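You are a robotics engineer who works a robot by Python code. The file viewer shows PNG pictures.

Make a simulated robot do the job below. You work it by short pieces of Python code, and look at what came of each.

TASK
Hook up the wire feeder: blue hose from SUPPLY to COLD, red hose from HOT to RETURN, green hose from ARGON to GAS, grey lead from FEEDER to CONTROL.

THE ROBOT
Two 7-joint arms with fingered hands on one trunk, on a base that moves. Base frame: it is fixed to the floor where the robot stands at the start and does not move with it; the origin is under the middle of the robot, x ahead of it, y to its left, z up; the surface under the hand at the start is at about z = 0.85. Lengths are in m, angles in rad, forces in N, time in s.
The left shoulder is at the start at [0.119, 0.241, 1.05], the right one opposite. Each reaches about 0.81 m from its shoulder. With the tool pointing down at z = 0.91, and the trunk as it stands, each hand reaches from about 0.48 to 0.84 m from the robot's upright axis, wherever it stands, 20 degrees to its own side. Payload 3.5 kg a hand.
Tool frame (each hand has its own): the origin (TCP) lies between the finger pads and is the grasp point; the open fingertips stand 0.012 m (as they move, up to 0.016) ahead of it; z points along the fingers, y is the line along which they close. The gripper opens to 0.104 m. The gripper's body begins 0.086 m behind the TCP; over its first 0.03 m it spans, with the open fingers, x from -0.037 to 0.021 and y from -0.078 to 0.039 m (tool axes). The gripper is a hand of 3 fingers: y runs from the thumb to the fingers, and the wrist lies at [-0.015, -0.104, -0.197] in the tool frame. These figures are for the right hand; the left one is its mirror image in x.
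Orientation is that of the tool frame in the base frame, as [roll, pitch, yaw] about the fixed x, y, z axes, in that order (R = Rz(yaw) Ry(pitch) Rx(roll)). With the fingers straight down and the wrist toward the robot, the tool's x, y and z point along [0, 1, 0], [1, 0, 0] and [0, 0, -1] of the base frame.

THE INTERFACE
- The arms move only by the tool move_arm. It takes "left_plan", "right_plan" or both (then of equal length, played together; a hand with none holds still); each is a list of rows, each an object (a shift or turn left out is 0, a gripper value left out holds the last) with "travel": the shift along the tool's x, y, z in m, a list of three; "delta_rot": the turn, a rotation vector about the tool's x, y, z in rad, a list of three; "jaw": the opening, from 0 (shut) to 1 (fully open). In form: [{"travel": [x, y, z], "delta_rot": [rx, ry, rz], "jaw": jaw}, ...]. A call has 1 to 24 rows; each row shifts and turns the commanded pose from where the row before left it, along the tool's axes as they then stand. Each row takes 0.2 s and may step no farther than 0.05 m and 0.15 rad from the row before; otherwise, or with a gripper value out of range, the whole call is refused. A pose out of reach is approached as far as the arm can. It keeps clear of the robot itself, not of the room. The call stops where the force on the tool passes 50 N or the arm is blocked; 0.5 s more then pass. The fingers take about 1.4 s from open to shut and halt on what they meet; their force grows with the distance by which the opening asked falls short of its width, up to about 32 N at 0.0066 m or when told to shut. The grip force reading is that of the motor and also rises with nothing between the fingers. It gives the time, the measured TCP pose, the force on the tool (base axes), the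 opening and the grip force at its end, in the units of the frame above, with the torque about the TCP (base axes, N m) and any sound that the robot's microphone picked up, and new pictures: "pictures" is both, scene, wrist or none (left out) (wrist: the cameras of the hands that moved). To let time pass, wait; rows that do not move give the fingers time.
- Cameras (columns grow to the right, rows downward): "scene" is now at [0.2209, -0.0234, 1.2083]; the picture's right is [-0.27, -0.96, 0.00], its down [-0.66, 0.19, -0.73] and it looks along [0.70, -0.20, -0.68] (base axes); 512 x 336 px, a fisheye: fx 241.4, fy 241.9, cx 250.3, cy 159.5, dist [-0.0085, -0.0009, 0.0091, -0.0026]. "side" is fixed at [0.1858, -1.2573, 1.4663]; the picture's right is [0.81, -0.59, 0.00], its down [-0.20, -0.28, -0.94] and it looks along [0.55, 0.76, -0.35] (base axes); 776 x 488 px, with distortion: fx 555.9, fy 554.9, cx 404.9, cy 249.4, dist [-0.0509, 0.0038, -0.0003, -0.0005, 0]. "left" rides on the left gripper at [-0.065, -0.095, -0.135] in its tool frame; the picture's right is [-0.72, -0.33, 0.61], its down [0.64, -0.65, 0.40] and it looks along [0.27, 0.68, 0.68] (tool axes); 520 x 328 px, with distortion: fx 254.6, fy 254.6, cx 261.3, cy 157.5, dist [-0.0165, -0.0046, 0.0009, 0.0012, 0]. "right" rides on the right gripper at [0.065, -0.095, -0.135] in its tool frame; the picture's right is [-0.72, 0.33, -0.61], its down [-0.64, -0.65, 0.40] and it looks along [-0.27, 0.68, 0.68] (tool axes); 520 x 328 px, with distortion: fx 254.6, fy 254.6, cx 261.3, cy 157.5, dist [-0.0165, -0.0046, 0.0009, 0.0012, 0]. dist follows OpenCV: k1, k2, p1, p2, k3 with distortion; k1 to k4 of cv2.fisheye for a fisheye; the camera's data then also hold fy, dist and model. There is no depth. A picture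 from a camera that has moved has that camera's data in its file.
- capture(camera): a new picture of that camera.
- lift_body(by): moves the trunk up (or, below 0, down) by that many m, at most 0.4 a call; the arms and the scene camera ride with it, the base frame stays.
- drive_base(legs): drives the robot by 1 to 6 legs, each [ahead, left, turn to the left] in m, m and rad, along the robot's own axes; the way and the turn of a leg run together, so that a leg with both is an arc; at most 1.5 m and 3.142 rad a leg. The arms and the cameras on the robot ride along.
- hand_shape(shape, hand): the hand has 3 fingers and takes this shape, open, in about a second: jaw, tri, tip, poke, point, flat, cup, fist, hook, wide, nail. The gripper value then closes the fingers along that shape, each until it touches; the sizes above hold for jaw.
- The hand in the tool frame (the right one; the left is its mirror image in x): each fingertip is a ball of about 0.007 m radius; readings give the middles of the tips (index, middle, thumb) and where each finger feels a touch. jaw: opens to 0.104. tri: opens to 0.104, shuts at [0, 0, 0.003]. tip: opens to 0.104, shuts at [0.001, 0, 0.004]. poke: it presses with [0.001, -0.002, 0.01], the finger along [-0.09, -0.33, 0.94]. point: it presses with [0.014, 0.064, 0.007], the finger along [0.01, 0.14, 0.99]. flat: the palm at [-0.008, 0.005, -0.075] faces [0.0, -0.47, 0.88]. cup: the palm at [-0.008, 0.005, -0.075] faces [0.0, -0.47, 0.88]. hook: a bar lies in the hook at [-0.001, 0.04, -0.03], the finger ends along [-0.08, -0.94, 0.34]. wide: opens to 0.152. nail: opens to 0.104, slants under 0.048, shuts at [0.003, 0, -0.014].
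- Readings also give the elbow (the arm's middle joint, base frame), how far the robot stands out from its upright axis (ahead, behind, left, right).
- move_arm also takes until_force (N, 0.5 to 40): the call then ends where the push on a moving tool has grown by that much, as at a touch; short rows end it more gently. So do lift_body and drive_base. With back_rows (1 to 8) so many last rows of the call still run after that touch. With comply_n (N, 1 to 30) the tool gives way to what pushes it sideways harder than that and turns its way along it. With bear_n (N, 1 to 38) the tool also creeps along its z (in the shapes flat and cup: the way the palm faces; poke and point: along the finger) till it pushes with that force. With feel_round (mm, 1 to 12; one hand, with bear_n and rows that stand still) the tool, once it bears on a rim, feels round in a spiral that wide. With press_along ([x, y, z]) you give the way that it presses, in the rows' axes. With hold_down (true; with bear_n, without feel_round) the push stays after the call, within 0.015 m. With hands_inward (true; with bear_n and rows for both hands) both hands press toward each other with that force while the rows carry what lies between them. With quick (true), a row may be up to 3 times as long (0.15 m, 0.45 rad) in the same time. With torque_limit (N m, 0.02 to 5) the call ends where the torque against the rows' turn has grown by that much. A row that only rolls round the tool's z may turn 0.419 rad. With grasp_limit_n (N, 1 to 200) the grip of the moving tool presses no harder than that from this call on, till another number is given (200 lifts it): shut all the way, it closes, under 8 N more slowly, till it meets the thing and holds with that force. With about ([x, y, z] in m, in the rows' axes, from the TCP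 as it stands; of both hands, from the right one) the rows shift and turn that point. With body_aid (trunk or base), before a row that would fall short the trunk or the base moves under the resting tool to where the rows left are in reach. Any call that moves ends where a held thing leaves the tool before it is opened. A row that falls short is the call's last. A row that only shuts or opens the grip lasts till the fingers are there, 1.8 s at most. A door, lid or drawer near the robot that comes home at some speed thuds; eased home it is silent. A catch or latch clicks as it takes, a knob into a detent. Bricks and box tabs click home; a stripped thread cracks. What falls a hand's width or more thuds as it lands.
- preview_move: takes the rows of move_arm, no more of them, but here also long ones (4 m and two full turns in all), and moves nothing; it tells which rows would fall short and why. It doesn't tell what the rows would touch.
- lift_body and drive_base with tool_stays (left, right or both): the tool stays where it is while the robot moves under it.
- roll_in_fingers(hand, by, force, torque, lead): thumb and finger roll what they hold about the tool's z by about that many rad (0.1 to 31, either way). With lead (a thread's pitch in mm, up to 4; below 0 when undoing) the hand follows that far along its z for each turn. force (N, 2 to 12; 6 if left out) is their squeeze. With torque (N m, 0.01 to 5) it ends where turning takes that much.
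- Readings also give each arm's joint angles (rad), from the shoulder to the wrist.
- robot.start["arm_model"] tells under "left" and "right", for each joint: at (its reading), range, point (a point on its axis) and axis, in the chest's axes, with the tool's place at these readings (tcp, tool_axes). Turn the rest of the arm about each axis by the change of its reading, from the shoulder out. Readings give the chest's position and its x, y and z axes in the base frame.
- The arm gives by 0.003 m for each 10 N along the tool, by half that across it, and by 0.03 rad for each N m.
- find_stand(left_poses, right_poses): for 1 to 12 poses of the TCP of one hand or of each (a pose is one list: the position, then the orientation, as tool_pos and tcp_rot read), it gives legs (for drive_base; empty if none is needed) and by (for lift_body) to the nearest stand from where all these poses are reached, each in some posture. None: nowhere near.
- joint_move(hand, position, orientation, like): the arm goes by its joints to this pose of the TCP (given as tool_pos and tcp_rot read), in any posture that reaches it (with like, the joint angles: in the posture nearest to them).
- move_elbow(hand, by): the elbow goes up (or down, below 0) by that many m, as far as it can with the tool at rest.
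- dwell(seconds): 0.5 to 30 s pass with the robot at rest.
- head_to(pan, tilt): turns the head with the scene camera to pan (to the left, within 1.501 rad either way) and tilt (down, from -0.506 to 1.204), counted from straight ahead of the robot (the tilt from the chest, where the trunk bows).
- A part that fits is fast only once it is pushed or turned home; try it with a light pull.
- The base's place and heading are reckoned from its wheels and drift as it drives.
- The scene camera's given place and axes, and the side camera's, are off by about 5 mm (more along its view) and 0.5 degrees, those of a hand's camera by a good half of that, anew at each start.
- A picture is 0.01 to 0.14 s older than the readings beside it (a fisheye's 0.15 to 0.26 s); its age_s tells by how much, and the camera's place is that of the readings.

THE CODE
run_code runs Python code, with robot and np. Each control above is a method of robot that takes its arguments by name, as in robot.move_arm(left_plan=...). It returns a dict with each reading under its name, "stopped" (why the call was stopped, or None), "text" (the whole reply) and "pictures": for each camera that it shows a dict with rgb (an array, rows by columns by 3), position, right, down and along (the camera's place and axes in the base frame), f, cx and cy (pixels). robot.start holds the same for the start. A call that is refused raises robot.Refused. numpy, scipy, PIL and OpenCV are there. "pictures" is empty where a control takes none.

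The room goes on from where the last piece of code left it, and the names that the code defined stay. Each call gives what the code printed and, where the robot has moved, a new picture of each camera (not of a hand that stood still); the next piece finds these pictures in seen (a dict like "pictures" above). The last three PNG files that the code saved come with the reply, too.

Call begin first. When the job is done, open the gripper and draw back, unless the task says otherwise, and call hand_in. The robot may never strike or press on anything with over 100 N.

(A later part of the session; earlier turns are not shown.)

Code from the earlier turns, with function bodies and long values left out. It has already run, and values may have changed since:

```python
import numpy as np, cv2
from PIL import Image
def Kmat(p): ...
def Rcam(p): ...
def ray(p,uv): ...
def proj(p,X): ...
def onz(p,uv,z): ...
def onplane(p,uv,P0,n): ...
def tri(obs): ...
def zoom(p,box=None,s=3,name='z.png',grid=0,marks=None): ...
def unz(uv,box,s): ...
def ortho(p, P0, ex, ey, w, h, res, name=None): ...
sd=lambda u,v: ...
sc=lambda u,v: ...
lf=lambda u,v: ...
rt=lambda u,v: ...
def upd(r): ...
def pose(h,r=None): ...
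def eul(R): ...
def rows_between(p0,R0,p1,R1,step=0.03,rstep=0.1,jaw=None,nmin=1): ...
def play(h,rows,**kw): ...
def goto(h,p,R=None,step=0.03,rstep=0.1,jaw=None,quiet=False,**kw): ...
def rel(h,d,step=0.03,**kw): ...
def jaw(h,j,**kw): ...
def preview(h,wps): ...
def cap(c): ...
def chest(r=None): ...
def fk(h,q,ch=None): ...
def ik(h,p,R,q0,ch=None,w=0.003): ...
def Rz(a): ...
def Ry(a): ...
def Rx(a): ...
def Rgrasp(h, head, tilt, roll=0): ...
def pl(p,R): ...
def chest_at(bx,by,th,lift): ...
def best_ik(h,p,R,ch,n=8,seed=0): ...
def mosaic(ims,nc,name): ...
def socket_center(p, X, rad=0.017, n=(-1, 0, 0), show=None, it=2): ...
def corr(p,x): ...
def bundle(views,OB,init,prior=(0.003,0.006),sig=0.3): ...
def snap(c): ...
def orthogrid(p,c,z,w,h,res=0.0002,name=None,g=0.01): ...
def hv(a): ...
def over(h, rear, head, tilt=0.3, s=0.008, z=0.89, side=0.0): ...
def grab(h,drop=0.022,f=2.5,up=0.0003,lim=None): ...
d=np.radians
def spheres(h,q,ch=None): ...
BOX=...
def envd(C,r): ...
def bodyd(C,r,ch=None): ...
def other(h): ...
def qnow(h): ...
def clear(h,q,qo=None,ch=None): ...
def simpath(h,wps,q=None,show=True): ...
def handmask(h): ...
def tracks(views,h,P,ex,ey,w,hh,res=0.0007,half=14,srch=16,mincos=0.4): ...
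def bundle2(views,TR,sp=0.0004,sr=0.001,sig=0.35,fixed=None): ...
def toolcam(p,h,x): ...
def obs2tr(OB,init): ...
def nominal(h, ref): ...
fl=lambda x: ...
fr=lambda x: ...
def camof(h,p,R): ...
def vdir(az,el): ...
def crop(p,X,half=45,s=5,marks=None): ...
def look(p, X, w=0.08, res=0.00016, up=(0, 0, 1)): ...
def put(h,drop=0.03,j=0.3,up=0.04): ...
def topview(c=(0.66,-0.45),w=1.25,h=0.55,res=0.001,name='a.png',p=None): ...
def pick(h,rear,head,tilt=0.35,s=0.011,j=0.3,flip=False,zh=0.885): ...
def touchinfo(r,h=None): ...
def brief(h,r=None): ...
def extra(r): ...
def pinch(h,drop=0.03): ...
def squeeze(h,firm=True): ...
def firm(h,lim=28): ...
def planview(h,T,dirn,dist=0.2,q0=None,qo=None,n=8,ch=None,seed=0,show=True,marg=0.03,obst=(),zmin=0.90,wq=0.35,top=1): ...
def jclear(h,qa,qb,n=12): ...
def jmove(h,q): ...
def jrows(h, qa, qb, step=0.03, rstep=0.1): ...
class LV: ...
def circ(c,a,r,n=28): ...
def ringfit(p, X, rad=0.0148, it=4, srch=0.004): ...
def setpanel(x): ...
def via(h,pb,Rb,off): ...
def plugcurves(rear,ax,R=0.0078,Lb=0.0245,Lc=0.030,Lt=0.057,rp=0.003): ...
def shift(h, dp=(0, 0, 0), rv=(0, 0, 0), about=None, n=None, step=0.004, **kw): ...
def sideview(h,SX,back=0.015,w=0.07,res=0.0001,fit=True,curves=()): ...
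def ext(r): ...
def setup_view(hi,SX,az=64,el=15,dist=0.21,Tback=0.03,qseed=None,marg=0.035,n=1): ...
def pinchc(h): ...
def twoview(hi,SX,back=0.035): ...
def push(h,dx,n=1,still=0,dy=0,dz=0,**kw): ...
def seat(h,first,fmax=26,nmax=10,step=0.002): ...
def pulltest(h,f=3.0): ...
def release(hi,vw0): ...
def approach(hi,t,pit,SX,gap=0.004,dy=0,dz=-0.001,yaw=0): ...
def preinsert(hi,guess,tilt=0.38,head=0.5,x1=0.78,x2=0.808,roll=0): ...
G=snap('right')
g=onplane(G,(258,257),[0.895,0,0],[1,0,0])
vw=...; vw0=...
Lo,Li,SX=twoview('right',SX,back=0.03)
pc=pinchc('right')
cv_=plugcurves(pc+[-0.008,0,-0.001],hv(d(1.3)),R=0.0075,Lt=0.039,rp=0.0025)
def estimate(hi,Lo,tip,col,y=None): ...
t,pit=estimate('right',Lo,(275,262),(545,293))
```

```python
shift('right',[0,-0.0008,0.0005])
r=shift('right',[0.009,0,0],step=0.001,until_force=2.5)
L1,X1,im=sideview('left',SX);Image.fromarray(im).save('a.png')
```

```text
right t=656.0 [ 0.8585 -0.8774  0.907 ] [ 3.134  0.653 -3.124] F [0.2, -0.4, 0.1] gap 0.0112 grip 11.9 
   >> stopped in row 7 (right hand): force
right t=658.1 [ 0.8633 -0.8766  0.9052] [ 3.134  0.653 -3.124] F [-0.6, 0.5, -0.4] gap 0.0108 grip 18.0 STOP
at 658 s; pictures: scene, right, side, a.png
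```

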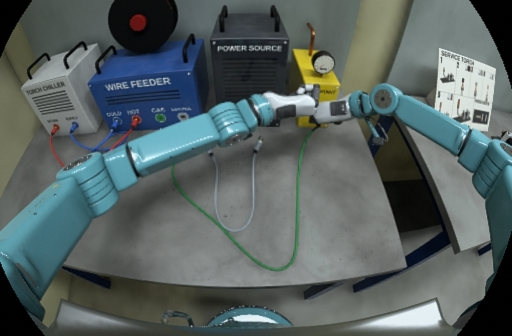

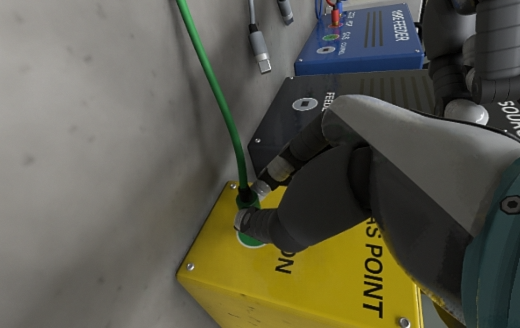

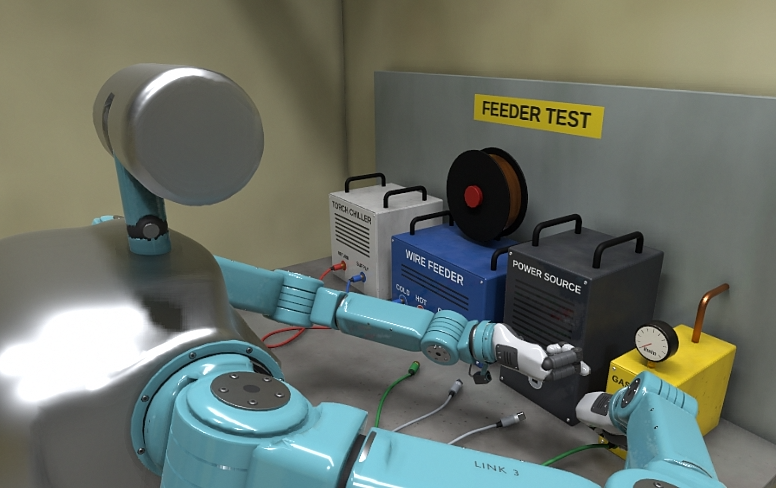

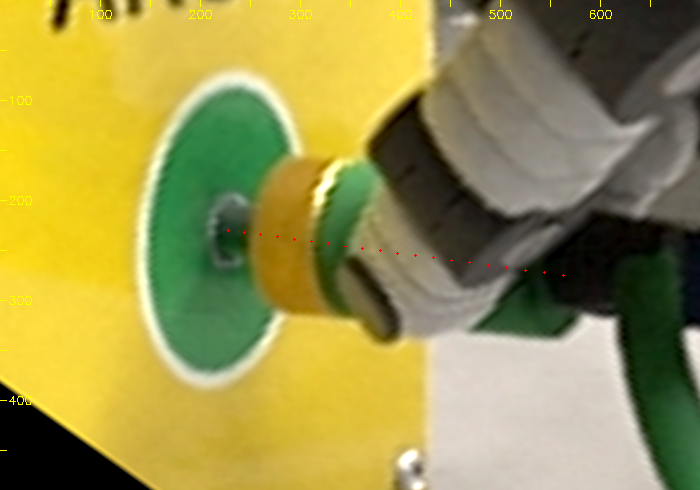

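```python
ok=seat('right',0.005,fmax=22,nmax=6);print('snap',ok)
ims=[sideview('left',SX)[2]]
if ok:
    hold=pulltest('right');print('holds',hold);ims.append(sideview('left',SX)[2])
mosaic(ims,2,'a.png')
```

```text
right t=659.2 [ 0.8663 -0.8772  0.9062] [ 3.134  0.65  -3.121] F [-5.7, 0.6, 0.9] gap 0.0101 grip 25.6 
right t=659.8 [ 0.8658 -0.8769  0.9058] [ 3.136  0.646 -3.119] F [-8.5, 0.3, 0.6] gap 0.0099 grip 26.2 
right t=660.7 [ 0.8676 -0.8752  0.9061] [ 3.136  0.646 -3.119] F [-9.6, 0.3, 1.1] gap 0.01 grip 25.4 
right t=661.4 [ 0.8685 -0.8757  0.9052] [ 3.134  0.647 -3.119] F [-12.7, 0.3, 0.9] gap 0.0103 grip 26.1 
   >> heard: snap
right t=662.3 [ 0.8726 -0.8766  0.906 ] [ 3.135  0.648 -3.12 ] F [-10.9, 0.6, 1.1] gap 0.0104 grip 25.7 
snap True
right t=666.7 [ 0.8701 -0.8774  0.9065] [ 3.135  0.655 -3.125] F [2.6, -0.5, -1.1] gap 0.0103 grip 26.4 
holds True
at 667 s; pictures: scene, right, side, a.png
```

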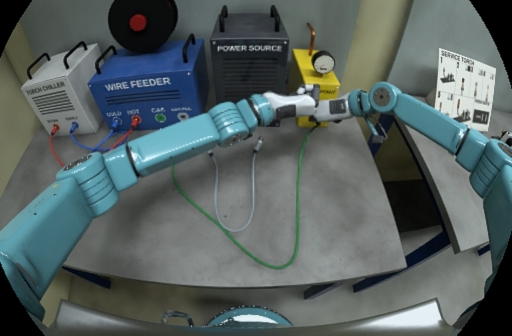

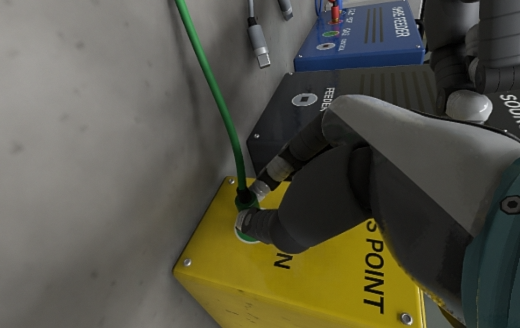

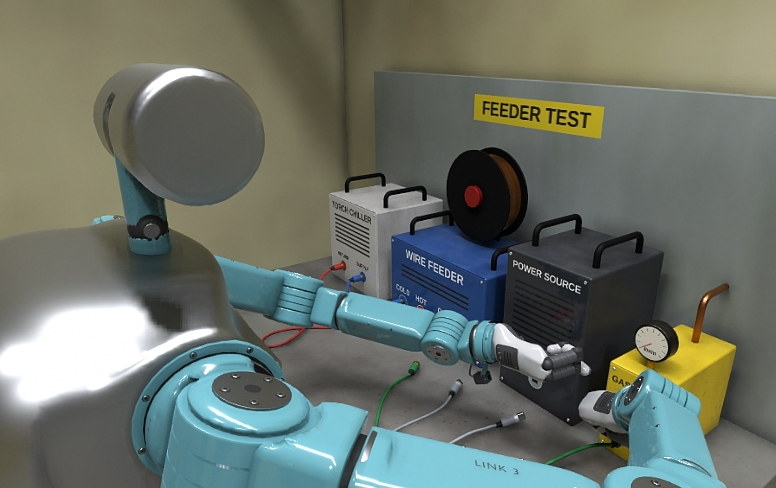

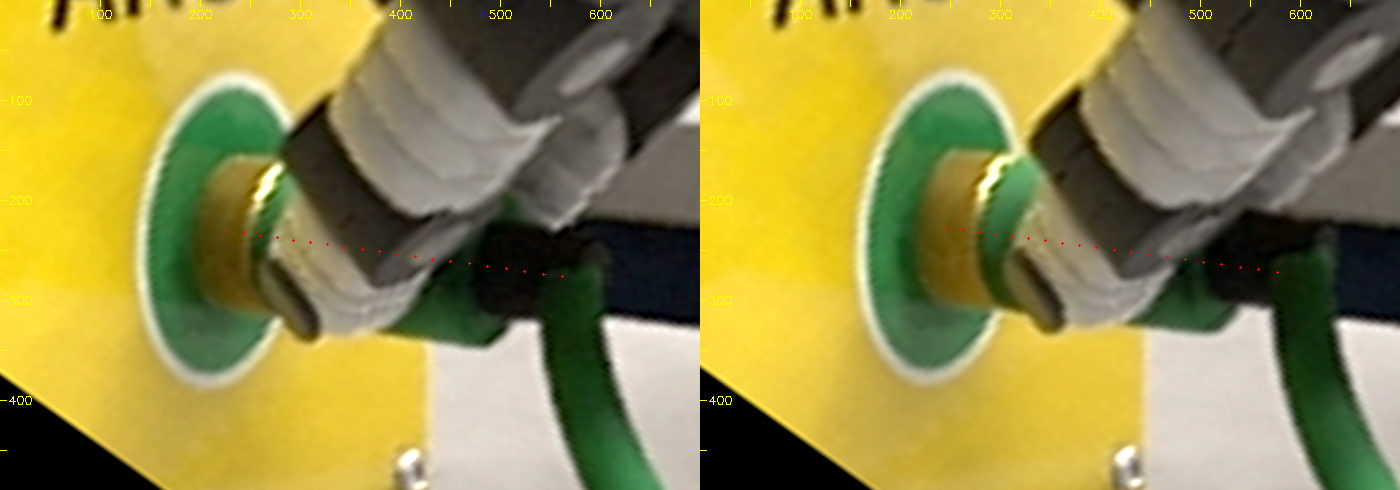

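```python
release('right',vw0)
goto('right',[0.72,-0.92,1.04],Rgrasp('right',d(-20),0.6),quiet=True)
r=upd(robot.hand_shape(shape='fist',hand='right'))
pL,RL=np.array([0.74,-0.46,1.0]),Rgrasp('left',d(35),0.38)
qL,e=ik('left',pL,RL,np.array([1.4,0.8,-1.4,2.0,0.9,-1.1,0.1]));print(qL.round(2),e,jclear('left',qnow('left'),qL))
if jclear('left',qnow('left'),qL).min()>0.03:
    jmove('left',qL)
    r=upd(robot.hand_shape(shape='tip',hand='left'))
    r=upd(robot.drive_base(legs=[[0.0,0.08,0.0]])); extra(r); print(r['robot x, y, heading'])
    topview(c=(0.68,-0.62),w=0.7,h=0.5,res=0.001,name='b.png')
    goto('left',[0.775,-0.455,0.93],Rgrasp('left',d(35),0.38),jaw=0.29)
    G=snap('left')
    orthogrid(G,[0.785,-0.47],0.8575,0.12,0.12,name='a.png')
```

```text
right t=669.0 [ 0.8698 -0.8771  0.9066] [ 3.136  0.654 -3.122] F [-0.3, 0.1, -0.9] gap 0.0334 grip 0.1 
right t=672.1 [ 0.8493 -0.8753  0.9576] [ 3.136  0.654 -3.122] F [-0.3, -0.6, 0.3] gap 0.0334 grip 0.0 
[ 1.46  1.07 -1.29  2.06  1.15 -1.02 -0.06] 2.8414111087571084e-05 [0.074 0.165 0.189]
left t=677.5 [ 0.7395 -0.4588  0.9991] [ 3.139 -0.377  0.616] F [1.2, 0.2, 0.9] gap 0.0001 grip 0.1 
   q [1.414, 1.068, -1.244, 2.065, 1.138, -1.038, -0.059]
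[0.2193, -0.6139, 0.02]
left t=681.0 [ 0.7742 -0.4563  0.9316] [ 3.141 -0.377  0.615] F [0.6, 0.6, 0.6] gap 0.0345 grip 3.0
at 681 s; pictures: scene, right, left, side, b.png, a.png
```

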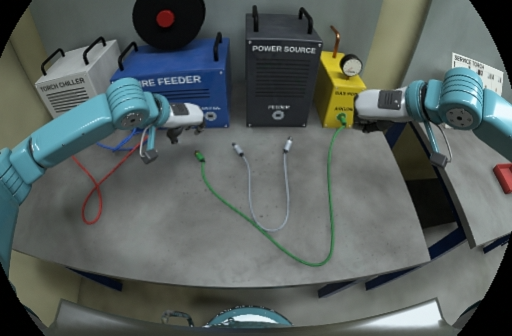

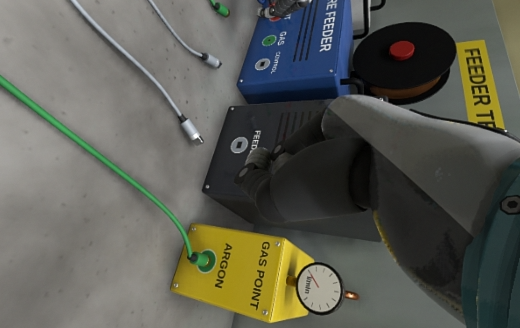

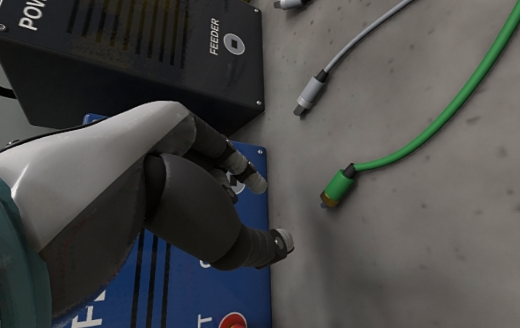

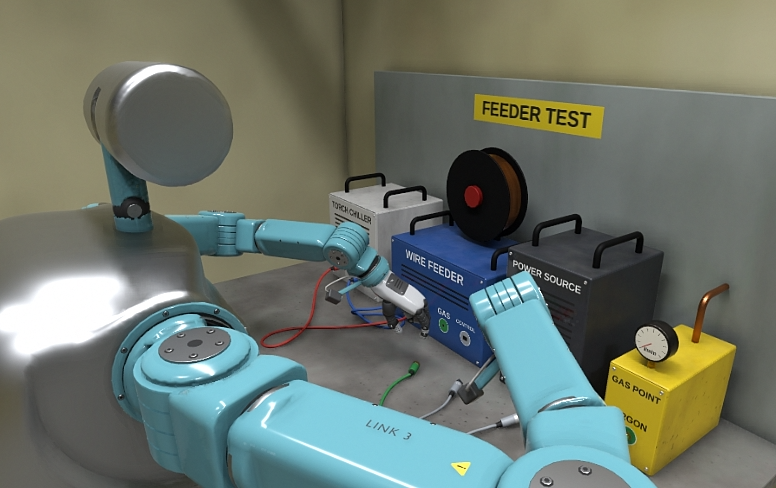

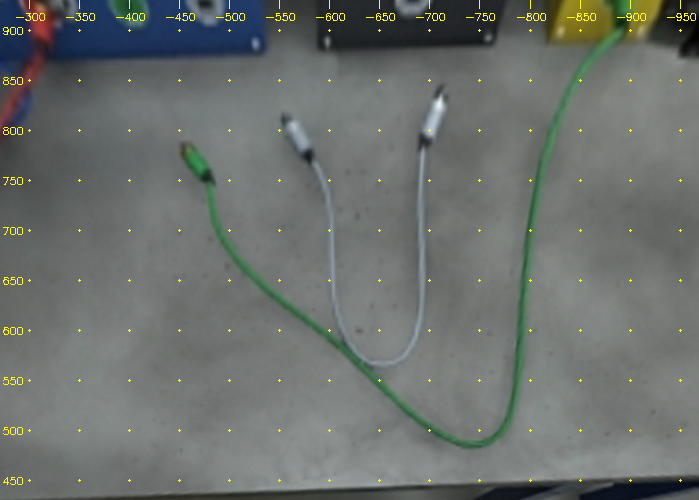

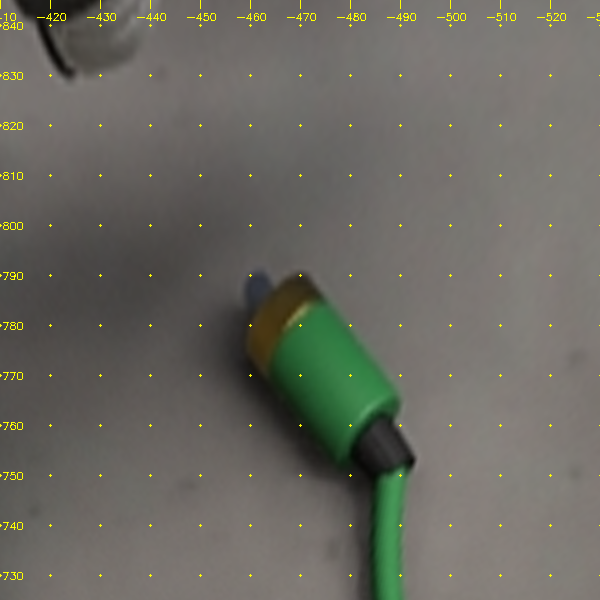

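```python
if pick('left',[0.7585,-0.4835],d(35.7),s=0.010,j=0.29,tilt=0.4):
    rel('left',[0,0,0.02],step=0.01);firm('left',26)
    wl=[([0.74,-0.47,1.08],Rgrasp('left',d(25),0.4)),([0.80,-0.43,1.08],Rgrasp('left',d(5),0.4)),([0.81,-0.44,0.96],Rgrasp('left',d(1.3),0.4))]
    simpath('left',wl)
    for w in wl: r=goto('left',*w,step=0.015)
    topview(c=(0.68,-0.62),w=0.7,h=0.5,res=0.001,name='b.png')
    SX=preinsert('left',[0.885,-0.424,0.899],tilt=0.4,head=1.3,x1=0.81,x2=0.83)
    if SX is not None:
        vw,vw0=setup_view('left',SX,Tback=0.03,dist=0.19)
```

```text
>> stopped in row 9 (left hand): force
left t=685.0 [ 0.766  -0.4765  0.8641] [ 3.138 -0.404  0.624] F [-0.3, 0.1, 0.7] gap 0.0309 grip 0.1 STOP
    ['left_touch: [-, -, [-0.0029, -0.0264, 0.0121]]']
   grip [13.5, 13.8] gap 0.0116 tips [-0.0005, 0.011, 0.0047] [0.0003, -0.0131, 0.0015]
left t=686.9 [ 0.7661 -0.4764  0.864 ] [ 3.14  -0.404  0.623] F [0.3, 0.1, -0.2] gap 0.0116 grip 13.8 
    ['left_touch: [[-0.0009, 0.0067, 0.0051], -, [0.0001, -0.0081, 0.0038]]']
left t=687.8 [ 0.7657 -0.479   0.8829] [ 3.14  -0.404  0.623] F [0.4, 0.0, -1.0] gap 0.0116 grip 14.3 
   firm 14.3 gap 0.0116 tips [-0.0005, 0.011, 0.0047] [0.0003, -0.0131, 0.0015]
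    ['left_touch: [[-0.0013, 0.0072, 0.0049], -, [0.0006, -0.0079, 0.0029]]']
  q [ 1.59  0.8  -1.18  2.    1.27 -1.23 -0.1 ] err 0.0000 clear env/arm/body [0.07  0.286 0.186]
  q [ 1.53  0.76 -1.07  1.57  1.63 -1.23 -0.88] err 0.0000 clear env/arm/body [0.062 0.319 0.224]
  q [ 1.32  0.73 -1.13  1.5   1.58 -1.04 -1.08] err 0.0000 clear env/arm/body [0.052 0.344 0.244]
left t=691.1 [ 0.7402 -0.4701  1.0805] [ 3.141 -0.4    0.434] F [1.2, -0.1, 0.4] gap 0.0116 grip 14.4 
left t=692.5 [ 0.7995 -0.4293  1.0796] [ 3.138 -0.399  0.096] F [0.8, -0.1, -0.2] gap 0.0116 grip 14.3 
left t=694.8 [ 0.8117 -0.4404  0.9586] [-3.135 -0.396  0.021] F [0.8, -0.3, -0.4] gap 0.0116 grip 14.9 
left t=695.7 [ 0.8083 -0.4428  0.927 ] [ 3.139 -0.408  0.025] F [-0.1, 0.6, -0.3] gap 0.0116 grip 13.9 
(array([ 0.885 , -0.4268,  0.8959]), 0.01551053241366185, 90)
left t=696.9 [ 0.8282 -0.4403  0.9042] [ 3.14  -0.395  0.012] F [-1.3, -0.2, -0.2] gap 0.0116 grip 14.1 
(array([ 0.885 , -0.4278,  0.8971]), 0.015628666090127474, 62)
view 1.5 q [ 1.01  0.21 -1.11  1.4  -0.31  0.13 -0.39] tcp [ 0.832 -0.484  1.042] dist 0.223 az -64 el 14 pix [81. 57.] clear [0.04  0.034 0.146]
  entry [0.077 0.144 0.181] [0.04  0.032 0.146]
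at 697 s; pictures: scene, left, side, b.png
```

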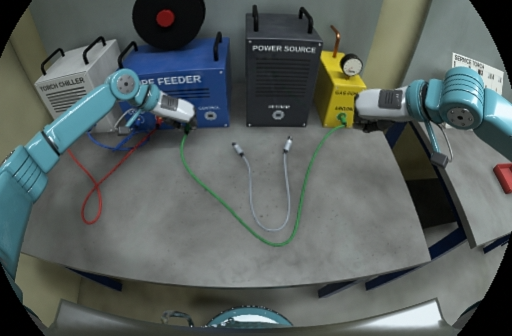

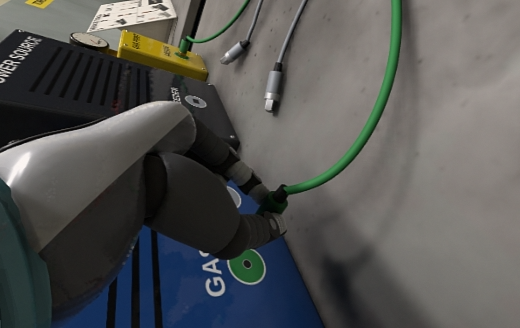

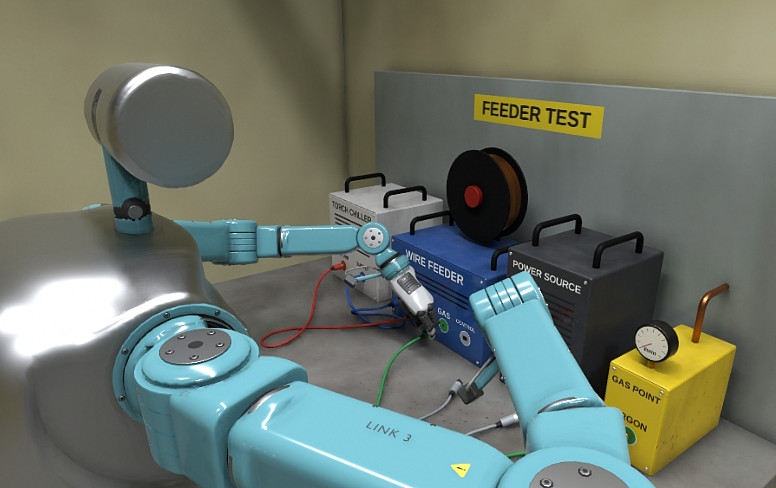

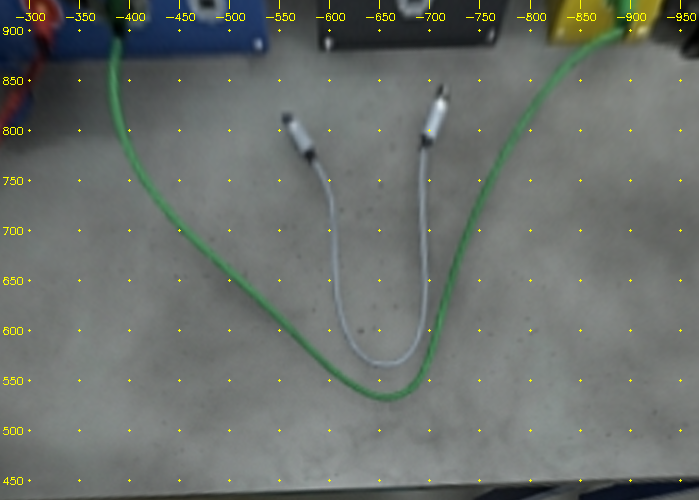

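```python
jmove('right',vw0[2]);goto('right',*vw[:2],step=0.02);brief('left')
Lo,Li,SX=twoview('left',SX,back=0.03)
pc=pinchc('left');cv_=plugcurves(pc+[-0.008,0,-0.002],hv(d(1.3)),R=0.0075,Lt=0.039,rp=0.0025)
mosaic([Lo.img(cv_),Li.img(cv_)],2,'a.png')
```

```text
right t=700.5 [ 0.7714 -0.6037  1.0616] [0.701 1.407 1.172] F [-0.2, 0.1, 0.2] gap 0.0959 grip 0.0 
   q [1.497, 0.712, -1.84, 1.881, -1.567, -0.511, 1.302]
right t=702.4 [ 0.8326 -0.4845  1.0422] [0.713 1.417 1.182] F [-0.3, -0.8, 0.7] gap 0.0959 grip 0.0 
left t=702.4 [ 0.8285 -0.4404  0.9046] [ 3.14  -0.395  0.012] F [-0.3, 0.2, -0.6] gap 0.0115 grip 13.7 
ring (array([ 0.885 , -0.4206,  0.8972]), 0.01608413062990476, 90) (array([ 0.885 , -0.428 ,  0.8971]), 0.015646611267378038, 61) 
socket [ 0.8816 -0.4263  0.8988] [ 0.1  0.3  0.4 -0.1] pinch [ 0.8294 -0.4392  0.9016]
at 702 s; pictures: scene, right, side, a.png
```

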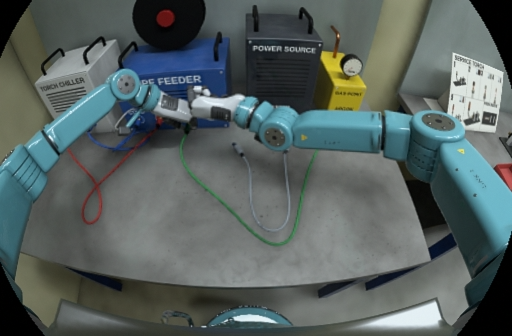

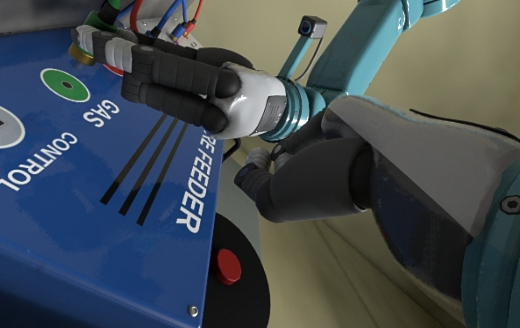

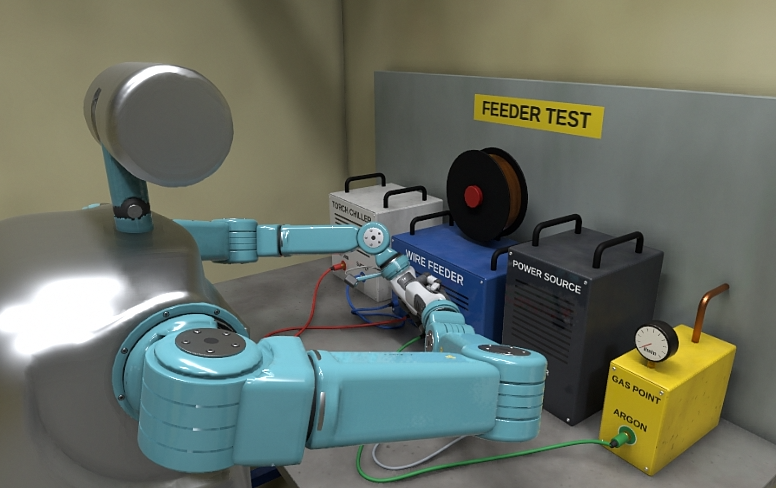

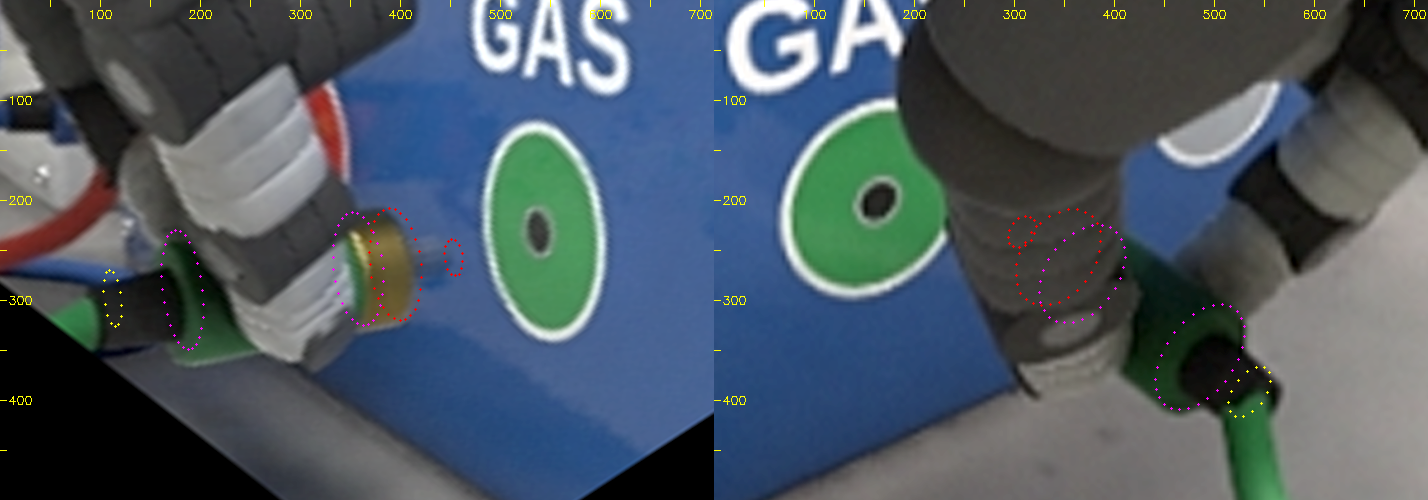

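```python
import inspect,glob
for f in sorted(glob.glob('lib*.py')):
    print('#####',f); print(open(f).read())
t,pit=estimate('left',Lo,(450,260),(178,302)); print(t,pit)
```

```text
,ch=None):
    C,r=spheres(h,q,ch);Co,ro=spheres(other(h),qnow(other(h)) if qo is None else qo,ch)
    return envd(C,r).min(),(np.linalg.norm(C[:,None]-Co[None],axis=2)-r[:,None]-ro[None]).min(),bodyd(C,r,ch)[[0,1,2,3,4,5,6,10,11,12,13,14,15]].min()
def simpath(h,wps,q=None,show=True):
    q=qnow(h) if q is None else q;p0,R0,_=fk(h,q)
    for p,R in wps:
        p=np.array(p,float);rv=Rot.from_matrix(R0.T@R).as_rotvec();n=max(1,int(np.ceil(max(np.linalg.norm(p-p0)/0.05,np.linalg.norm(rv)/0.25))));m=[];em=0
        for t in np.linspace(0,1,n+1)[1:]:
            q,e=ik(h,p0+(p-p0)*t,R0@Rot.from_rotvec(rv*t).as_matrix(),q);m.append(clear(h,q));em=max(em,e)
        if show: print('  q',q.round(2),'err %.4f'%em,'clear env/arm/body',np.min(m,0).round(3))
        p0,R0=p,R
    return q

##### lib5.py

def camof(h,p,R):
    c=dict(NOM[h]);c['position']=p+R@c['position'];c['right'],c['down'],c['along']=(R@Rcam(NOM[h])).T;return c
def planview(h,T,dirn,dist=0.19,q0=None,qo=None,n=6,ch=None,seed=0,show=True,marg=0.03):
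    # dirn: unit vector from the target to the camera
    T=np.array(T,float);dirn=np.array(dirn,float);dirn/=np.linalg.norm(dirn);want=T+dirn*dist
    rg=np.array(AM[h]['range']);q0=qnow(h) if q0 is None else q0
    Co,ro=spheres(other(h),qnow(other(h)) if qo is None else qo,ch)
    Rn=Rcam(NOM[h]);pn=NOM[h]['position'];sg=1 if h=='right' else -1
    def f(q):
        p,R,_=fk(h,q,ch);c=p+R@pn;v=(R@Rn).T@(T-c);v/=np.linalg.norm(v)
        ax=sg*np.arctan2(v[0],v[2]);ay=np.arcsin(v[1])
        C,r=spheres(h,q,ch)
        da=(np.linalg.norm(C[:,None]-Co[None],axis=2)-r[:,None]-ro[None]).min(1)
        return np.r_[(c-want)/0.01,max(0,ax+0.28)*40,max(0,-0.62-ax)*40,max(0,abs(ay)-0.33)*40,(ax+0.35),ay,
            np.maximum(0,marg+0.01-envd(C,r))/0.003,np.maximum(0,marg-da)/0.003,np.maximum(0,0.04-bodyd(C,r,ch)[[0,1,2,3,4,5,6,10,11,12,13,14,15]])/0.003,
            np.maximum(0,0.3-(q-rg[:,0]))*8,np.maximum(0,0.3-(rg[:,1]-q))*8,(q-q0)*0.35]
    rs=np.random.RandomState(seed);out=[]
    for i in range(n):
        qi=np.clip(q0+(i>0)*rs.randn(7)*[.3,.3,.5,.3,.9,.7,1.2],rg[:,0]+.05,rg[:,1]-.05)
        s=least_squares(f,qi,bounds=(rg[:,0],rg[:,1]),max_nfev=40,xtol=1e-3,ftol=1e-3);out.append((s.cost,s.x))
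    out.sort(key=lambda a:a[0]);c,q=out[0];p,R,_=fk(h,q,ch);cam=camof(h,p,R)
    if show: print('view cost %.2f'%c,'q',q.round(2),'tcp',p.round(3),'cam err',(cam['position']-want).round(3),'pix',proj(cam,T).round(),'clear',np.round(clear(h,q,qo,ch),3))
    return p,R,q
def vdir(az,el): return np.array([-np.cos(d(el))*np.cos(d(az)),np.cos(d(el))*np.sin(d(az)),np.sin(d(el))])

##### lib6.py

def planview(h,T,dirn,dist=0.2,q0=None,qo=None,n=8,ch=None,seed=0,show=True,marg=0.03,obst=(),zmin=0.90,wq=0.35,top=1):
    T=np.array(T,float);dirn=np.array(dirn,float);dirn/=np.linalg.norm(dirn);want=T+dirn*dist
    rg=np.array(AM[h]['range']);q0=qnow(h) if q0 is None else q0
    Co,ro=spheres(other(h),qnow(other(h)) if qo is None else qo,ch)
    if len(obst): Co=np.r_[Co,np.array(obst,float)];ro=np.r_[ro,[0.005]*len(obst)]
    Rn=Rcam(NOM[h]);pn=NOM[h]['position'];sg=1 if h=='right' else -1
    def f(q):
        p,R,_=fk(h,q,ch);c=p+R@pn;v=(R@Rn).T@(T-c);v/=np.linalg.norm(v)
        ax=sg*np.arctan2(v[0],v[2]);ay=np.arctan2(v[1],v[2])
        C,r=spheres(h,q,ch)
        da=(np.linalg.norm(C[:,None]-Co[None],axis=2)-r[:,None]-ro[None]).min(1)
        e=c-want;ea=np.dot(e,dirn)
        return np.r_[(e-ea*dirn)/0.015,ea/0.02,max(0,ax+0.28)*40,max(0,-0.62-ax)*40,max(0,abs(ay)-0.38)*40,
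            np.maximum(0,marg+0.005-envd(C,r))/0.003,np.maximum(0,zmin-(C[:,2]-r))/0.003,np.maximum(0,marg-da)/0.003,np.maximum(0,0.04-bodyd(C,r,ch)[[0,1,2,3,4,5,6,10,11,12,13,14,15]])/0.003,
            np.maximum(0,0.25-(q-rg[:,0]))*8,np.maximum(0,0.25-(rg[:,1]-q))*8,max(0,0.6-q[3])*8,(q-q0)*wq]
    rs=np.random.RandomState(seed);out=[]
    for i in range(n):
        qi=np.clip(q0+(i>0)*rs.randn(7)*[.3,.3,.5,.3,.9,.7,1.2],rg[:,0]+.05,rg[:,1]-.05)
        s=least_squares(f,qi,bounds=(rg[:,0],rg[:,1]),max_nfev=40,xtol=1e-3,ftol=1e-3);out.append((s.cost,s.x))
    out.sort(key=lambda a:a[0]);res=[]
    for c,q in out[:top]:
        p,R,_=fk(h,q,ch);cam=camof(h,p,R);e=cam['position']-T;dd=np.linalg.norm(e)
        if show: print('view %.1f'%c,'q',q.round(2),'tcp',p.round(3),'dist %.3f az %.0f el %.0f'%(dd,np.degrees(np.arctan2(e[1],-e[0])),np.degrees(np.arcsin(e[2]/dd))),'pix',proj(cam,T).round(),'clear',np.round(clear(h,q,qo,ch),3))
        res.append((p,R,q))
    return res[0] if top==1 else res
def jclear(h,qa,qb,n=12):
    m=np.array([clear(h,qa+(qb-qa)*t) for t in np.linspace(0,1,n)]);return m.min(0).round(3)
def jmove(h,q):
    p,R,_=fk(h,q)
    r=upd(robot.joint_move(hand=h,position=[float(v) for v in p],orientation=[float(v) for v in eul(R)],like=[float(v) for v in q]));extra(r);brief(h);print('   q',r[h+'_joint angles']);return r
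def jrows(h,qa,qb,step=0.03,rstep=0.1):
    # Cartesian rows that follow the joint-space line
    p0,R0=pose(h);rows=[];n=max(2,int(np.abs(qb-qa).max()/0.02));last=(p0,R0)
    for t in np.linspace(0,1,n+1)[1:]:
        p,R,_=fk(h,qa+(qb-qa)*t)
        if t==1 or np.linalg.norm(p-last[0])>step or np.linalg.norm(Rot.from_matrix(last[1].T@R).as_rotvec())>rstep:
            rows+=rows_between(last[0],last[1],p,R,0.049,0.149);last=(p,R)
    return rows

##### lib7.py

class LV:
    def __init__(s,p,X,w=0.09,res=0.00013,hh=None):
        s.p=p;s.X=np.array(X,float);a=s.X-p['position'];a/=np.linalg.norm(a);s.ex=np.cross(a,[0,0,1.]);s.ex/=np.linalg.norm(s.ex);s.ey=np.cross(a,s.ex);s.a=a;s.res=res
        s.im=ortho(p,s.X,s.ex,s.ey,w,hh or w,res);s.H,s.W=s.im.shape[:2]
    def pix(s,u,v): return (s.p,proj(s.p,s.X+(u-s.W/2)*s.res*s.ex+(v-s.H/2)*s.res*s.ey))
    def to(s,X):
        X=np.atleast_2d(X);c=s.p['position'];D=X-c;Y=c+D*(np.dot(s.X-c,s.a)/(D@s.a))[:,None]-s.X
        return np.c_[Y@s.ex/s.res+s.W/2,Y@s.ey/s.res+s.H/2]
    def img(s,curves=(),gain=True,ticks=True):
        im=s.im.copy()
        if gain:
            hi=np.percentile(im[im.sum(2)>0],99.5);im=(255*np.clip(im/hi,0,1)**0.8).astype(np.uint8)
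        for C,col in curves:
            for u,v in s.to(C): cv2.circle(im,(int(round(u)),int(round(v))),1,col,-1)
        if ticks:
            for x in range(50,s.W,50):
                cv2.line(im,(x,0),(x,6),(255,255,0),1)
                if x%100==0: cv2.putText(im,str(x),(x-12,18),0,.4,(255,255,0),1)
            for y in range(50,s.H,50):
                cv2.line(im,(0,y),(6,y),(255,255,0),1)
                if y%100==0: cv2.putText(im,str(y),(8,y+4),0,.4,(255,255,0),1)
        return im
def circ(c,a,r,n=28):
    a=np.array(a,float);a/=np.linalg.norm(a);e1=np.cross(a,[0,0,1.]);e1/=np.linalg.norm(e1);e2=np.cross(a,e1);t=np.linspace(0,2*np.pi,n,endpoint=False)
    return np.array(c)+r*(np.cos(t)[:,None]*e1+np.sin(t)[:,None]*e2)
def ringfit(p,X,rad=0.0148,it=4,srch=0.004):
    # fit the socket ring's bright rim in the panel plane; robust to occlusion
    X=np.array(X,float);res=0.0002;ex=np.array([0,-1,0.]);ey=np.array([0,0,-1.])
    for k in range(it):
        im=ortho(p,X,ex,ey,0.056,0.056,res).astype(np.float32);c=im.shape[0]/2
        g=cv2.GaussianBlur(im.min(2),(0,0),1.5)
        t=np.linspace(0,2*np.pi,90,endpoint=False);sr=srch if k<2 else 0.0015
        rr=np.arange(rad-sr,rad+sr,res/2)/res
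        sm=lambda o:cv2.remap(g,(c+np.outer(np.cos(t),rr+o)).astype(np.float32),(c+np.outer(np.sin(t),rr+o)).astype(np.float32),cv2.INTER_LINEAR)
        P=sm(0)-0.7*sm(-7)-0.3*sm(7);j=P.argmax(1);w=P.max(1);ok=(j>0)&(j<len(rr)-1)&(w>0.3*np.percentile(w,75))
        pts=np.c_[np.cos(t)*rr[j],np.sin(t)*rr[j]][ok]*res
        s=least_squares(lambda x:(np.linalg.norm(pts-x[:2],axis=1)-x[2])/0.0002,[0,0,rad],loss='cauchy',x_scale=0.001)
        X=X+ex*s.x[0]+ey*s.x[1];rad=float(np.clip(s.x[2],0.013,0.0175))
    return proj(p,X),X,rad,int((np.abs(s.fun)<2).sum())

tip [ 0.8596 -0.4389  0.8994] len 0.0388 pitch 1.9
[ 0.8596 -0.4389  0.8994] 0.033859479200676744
at 702 s; pictures: none, as the robot has not moved
```

```python
L1,X1=approach('left',t,pit,SX,dy=0,dz=0);print(X1)
```

```text
move [ 0.018   0.0126 -0.0005]
left t=703.7 [ 0.835  -0.4285  0.9065] [ 3.137 -0.365  0.014] F [-0.2, 0.0, 0.3] gap 0.0116 grip 14.2 
left t=705.5 [ 0.8476 -0.4259  0.906 ] [ 3.138 -0.367  0.014] F [0.7, -0.5, 0.2] gap 0.0116 grip 14.5 
[ 0.8816 -0.426   0.8985]
at 706 s; pictures: scene, left, side, a.png
```

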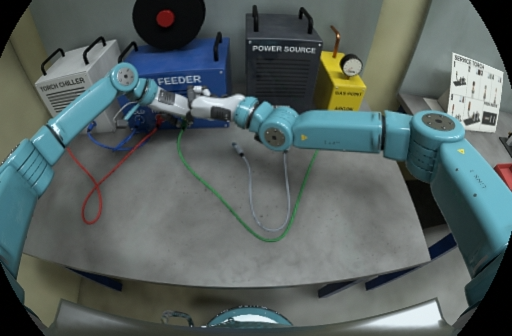

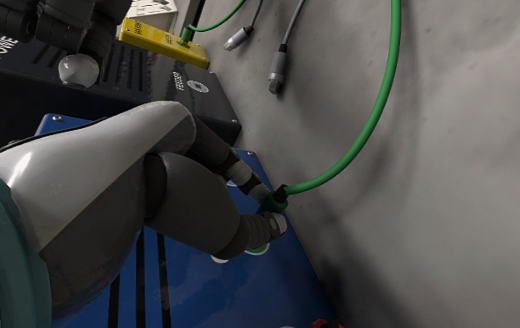

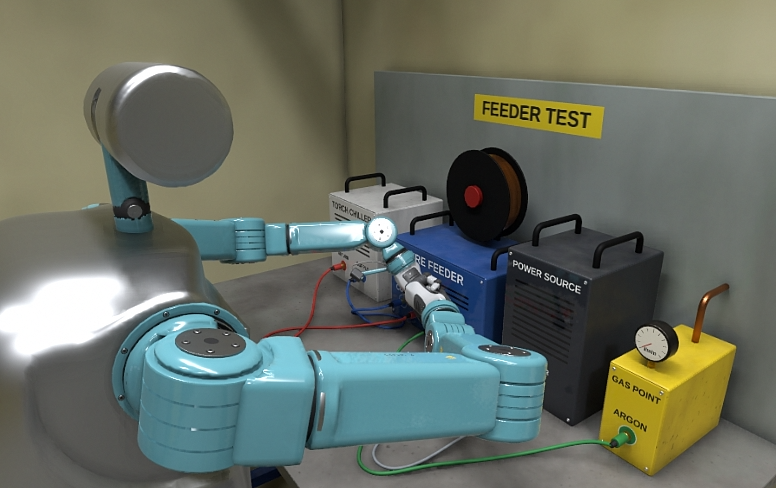

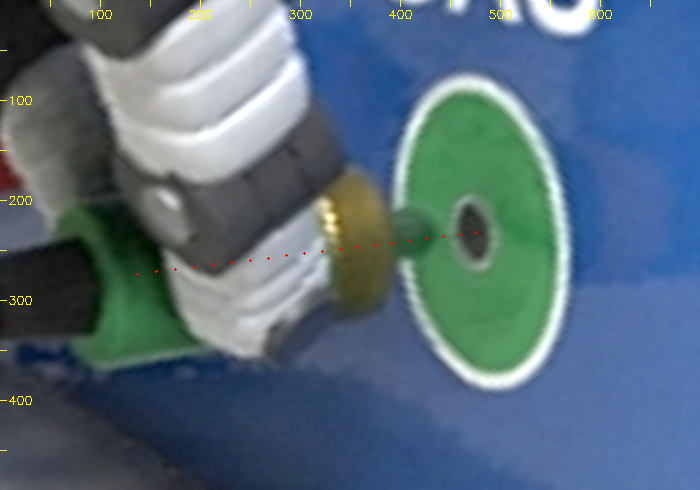

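```python
shift('left',[0,0,-0.0006])
r=shift('left',[0.009,0,0],step=0.001,until_force=2.5);print(r['stopped'])
L1,X1,im=sideview('right',SX);Image.fromarray(im).save('a.png')
```

```text
left t=705.9 [ 0.8478 -0.427   0.9043] [ 3.139 -0.366  0.013] F [-0.1, -0.2, 0.0] gap 0.0116 grip 13.4 
   >> stopped in row 7 (left hand): force
left t=707.9 [ 0.8535 -0.4261  0.9043] [ 3.139 -0.366  0.013] F [-1.0, -1.1, -1.3] gap 0.0115 grip 13.8 STOP
stopped in row 7 (left hand): the force on the tool changed by as much as was asked; the commanded pose now lies on the row's line, as far along as the tool got
at 708 s; pictures: scene, left, side, a.png
```

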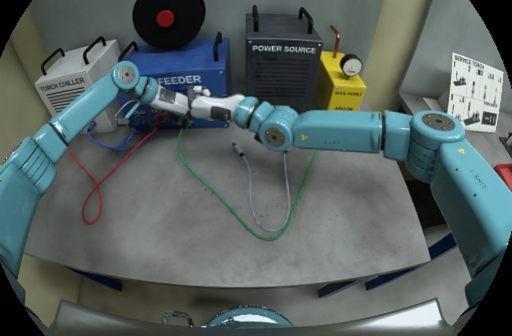

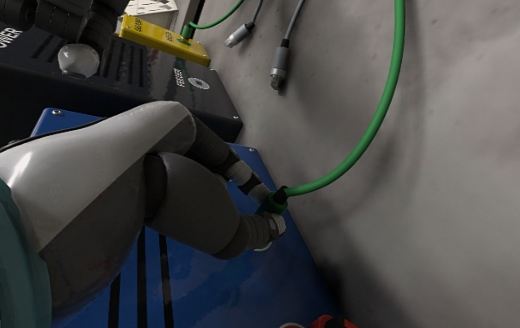

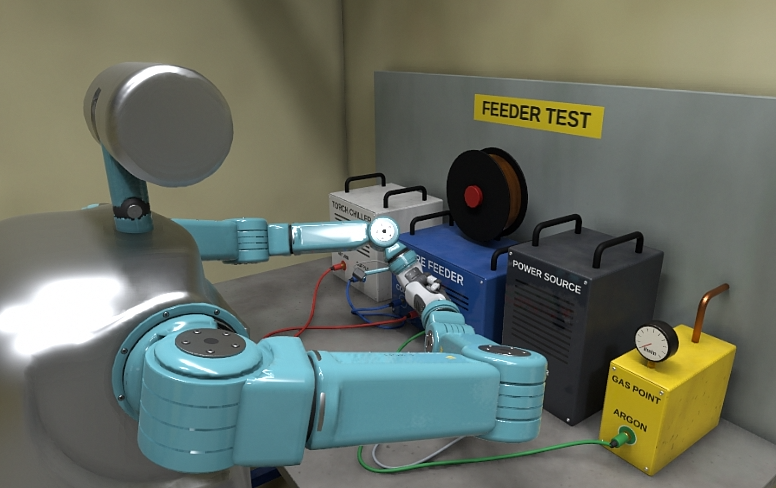

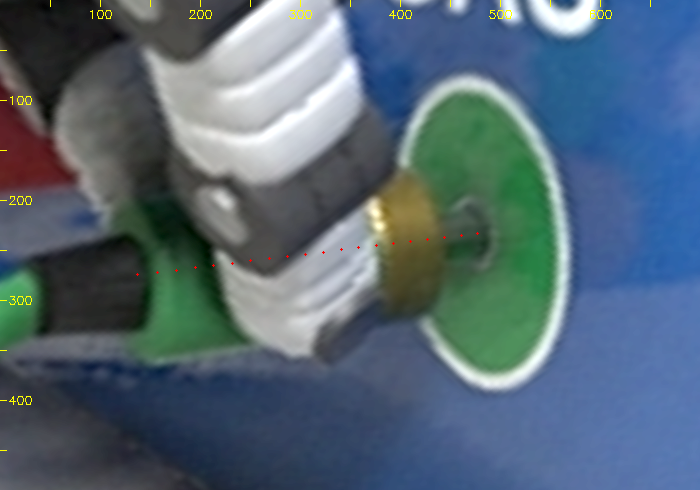

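```python
shift('left',[0,-0.0004,-0.0004])
r=play('left',[{'jaw':0.0}]*2,grasp_limit_n=24);brief('left')
ok=seat('left',0.005,fmax=22,nmax=6);print(ok)
L1,X1,im=sideview('right',SX,fit=False);Image.fromarray(im).save('a.png')
```

```text
left t=708.1 [ 0.8535 -0.426   0.9043] [ 3.139 -0.366  0.013] F [-1.0, -1.0, -0.9] gap 0.0115 grip 13.5 
left t=708.8 [ 0.8535 -0.4257  0.9044] [ 3.139 -0.366  0.013] F [-0.5, -1.4, -0.1] gap 0.0095 grip 23.9 
left t=709.7 [ 0.8554 -0.4281  0.9039] [ 3.141 -0.364  0.011] F [-5.1, -0.4, 0.8] gap 0.0094 grip 24.3 
left t=710.3 [ 0.8573 -0.4285  0.9031] [ 3.137 -0.36   0.013] F [-7.3, -1.7, 0.8] gap 0.0094 grip 24.5 
left t=711.0 [ 0.8587 -0.428   0.904 ] [ 3.137 -0.359  0.011] F [-11.3, -2.1, 0.4] gap 0.0094 grip 23.7 
left t=711.7 [ 0.8594 -0.4276  0.9048] [ 3.137 -0.359  0.011] F [-11.6, -0.7, 1.8] gap 0.0095 grip 23.9 
   >> heard: snap
left t=712.6 [ 0.8629 -0.4274  0.9059] [ 3.139 -0.36   0.01 ] F [-11.2, -1.7, 1.8] gap 0.0094 grip 24.0 
True
at 713 s; pictures: scene, left, side, a.png
```

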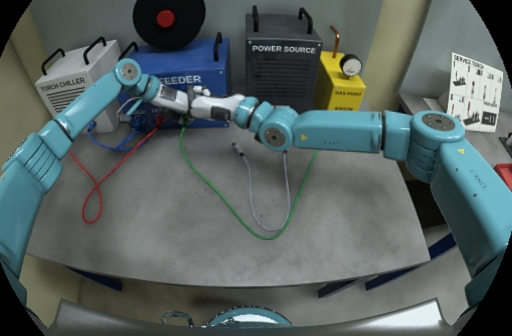

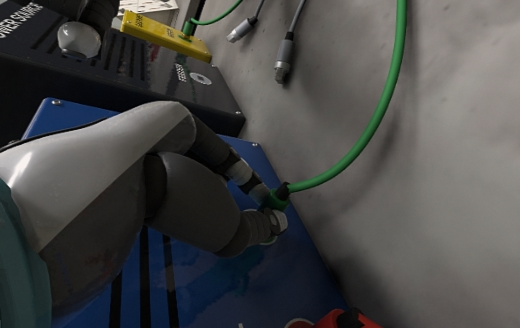

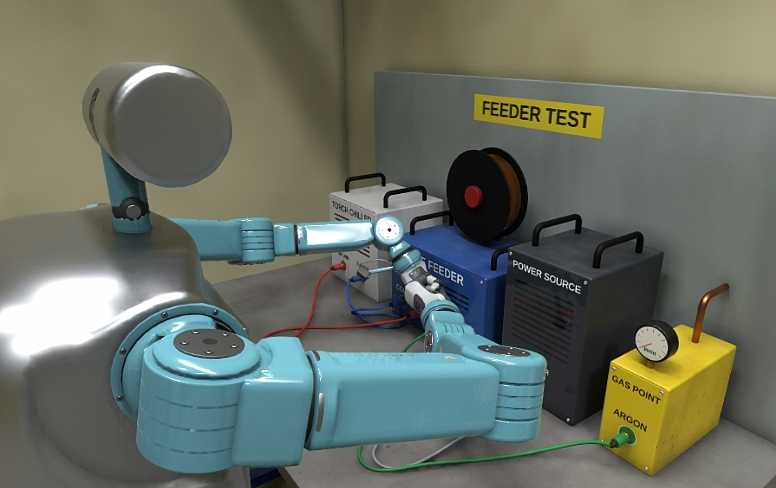

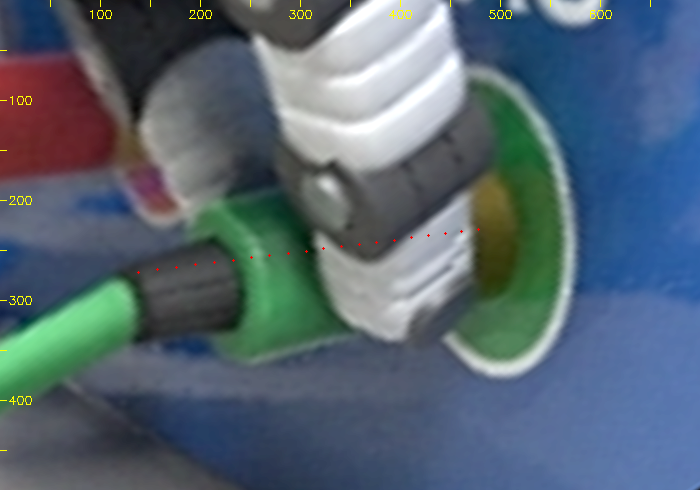

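```python
ok=pulltest('left');print(ok)
if ok:
    release('left',vw0);brief('left');brief('right');print(qnow('left').round(2),qnow('right').round(2))
```

```text
left t=716.0 [ 0.8594 -0.4267  0.9034] [ 3.139 -0.367  0.017] F [5.4, 0.4, 1.3] gap 0.0091 grip 24.3 
True
left t=718.1 [ 0.8592 -0.4264  0.9053] [ 3.137 -0.361  0.015] F [-0.2, -0.6, 0.2] gap 0.0311 grip 0.0 
left t=721.2 [ 0.8393 -0.4267  0.9551] [ 3.14  -0.367  0.015] F [-0.4, -0.4, 0.3] gap 0.0311 grip 0.1 
left t=721.2 [ 0.8393 -0.4267  0.9551] [ 3.14  -0.367  0.015] F [-0.4, -0.4, 0.3] gap 0.0311 grip 0.1 
right t=721.2 [ 0.7712 -0.6026  1.0637] [0.748 1.409 1.218] F [0.1, -0.4, -0.4] gap 0.0959 grip 0.1 
[ 1.36  0.64 -1.14  1.26  1.68 -1.09 -1.24] [ 1.48  0.72 -1.81  1.89 -1.55 -0.48  1.29]
at 721 s; pictures: scene, right, left, side
```

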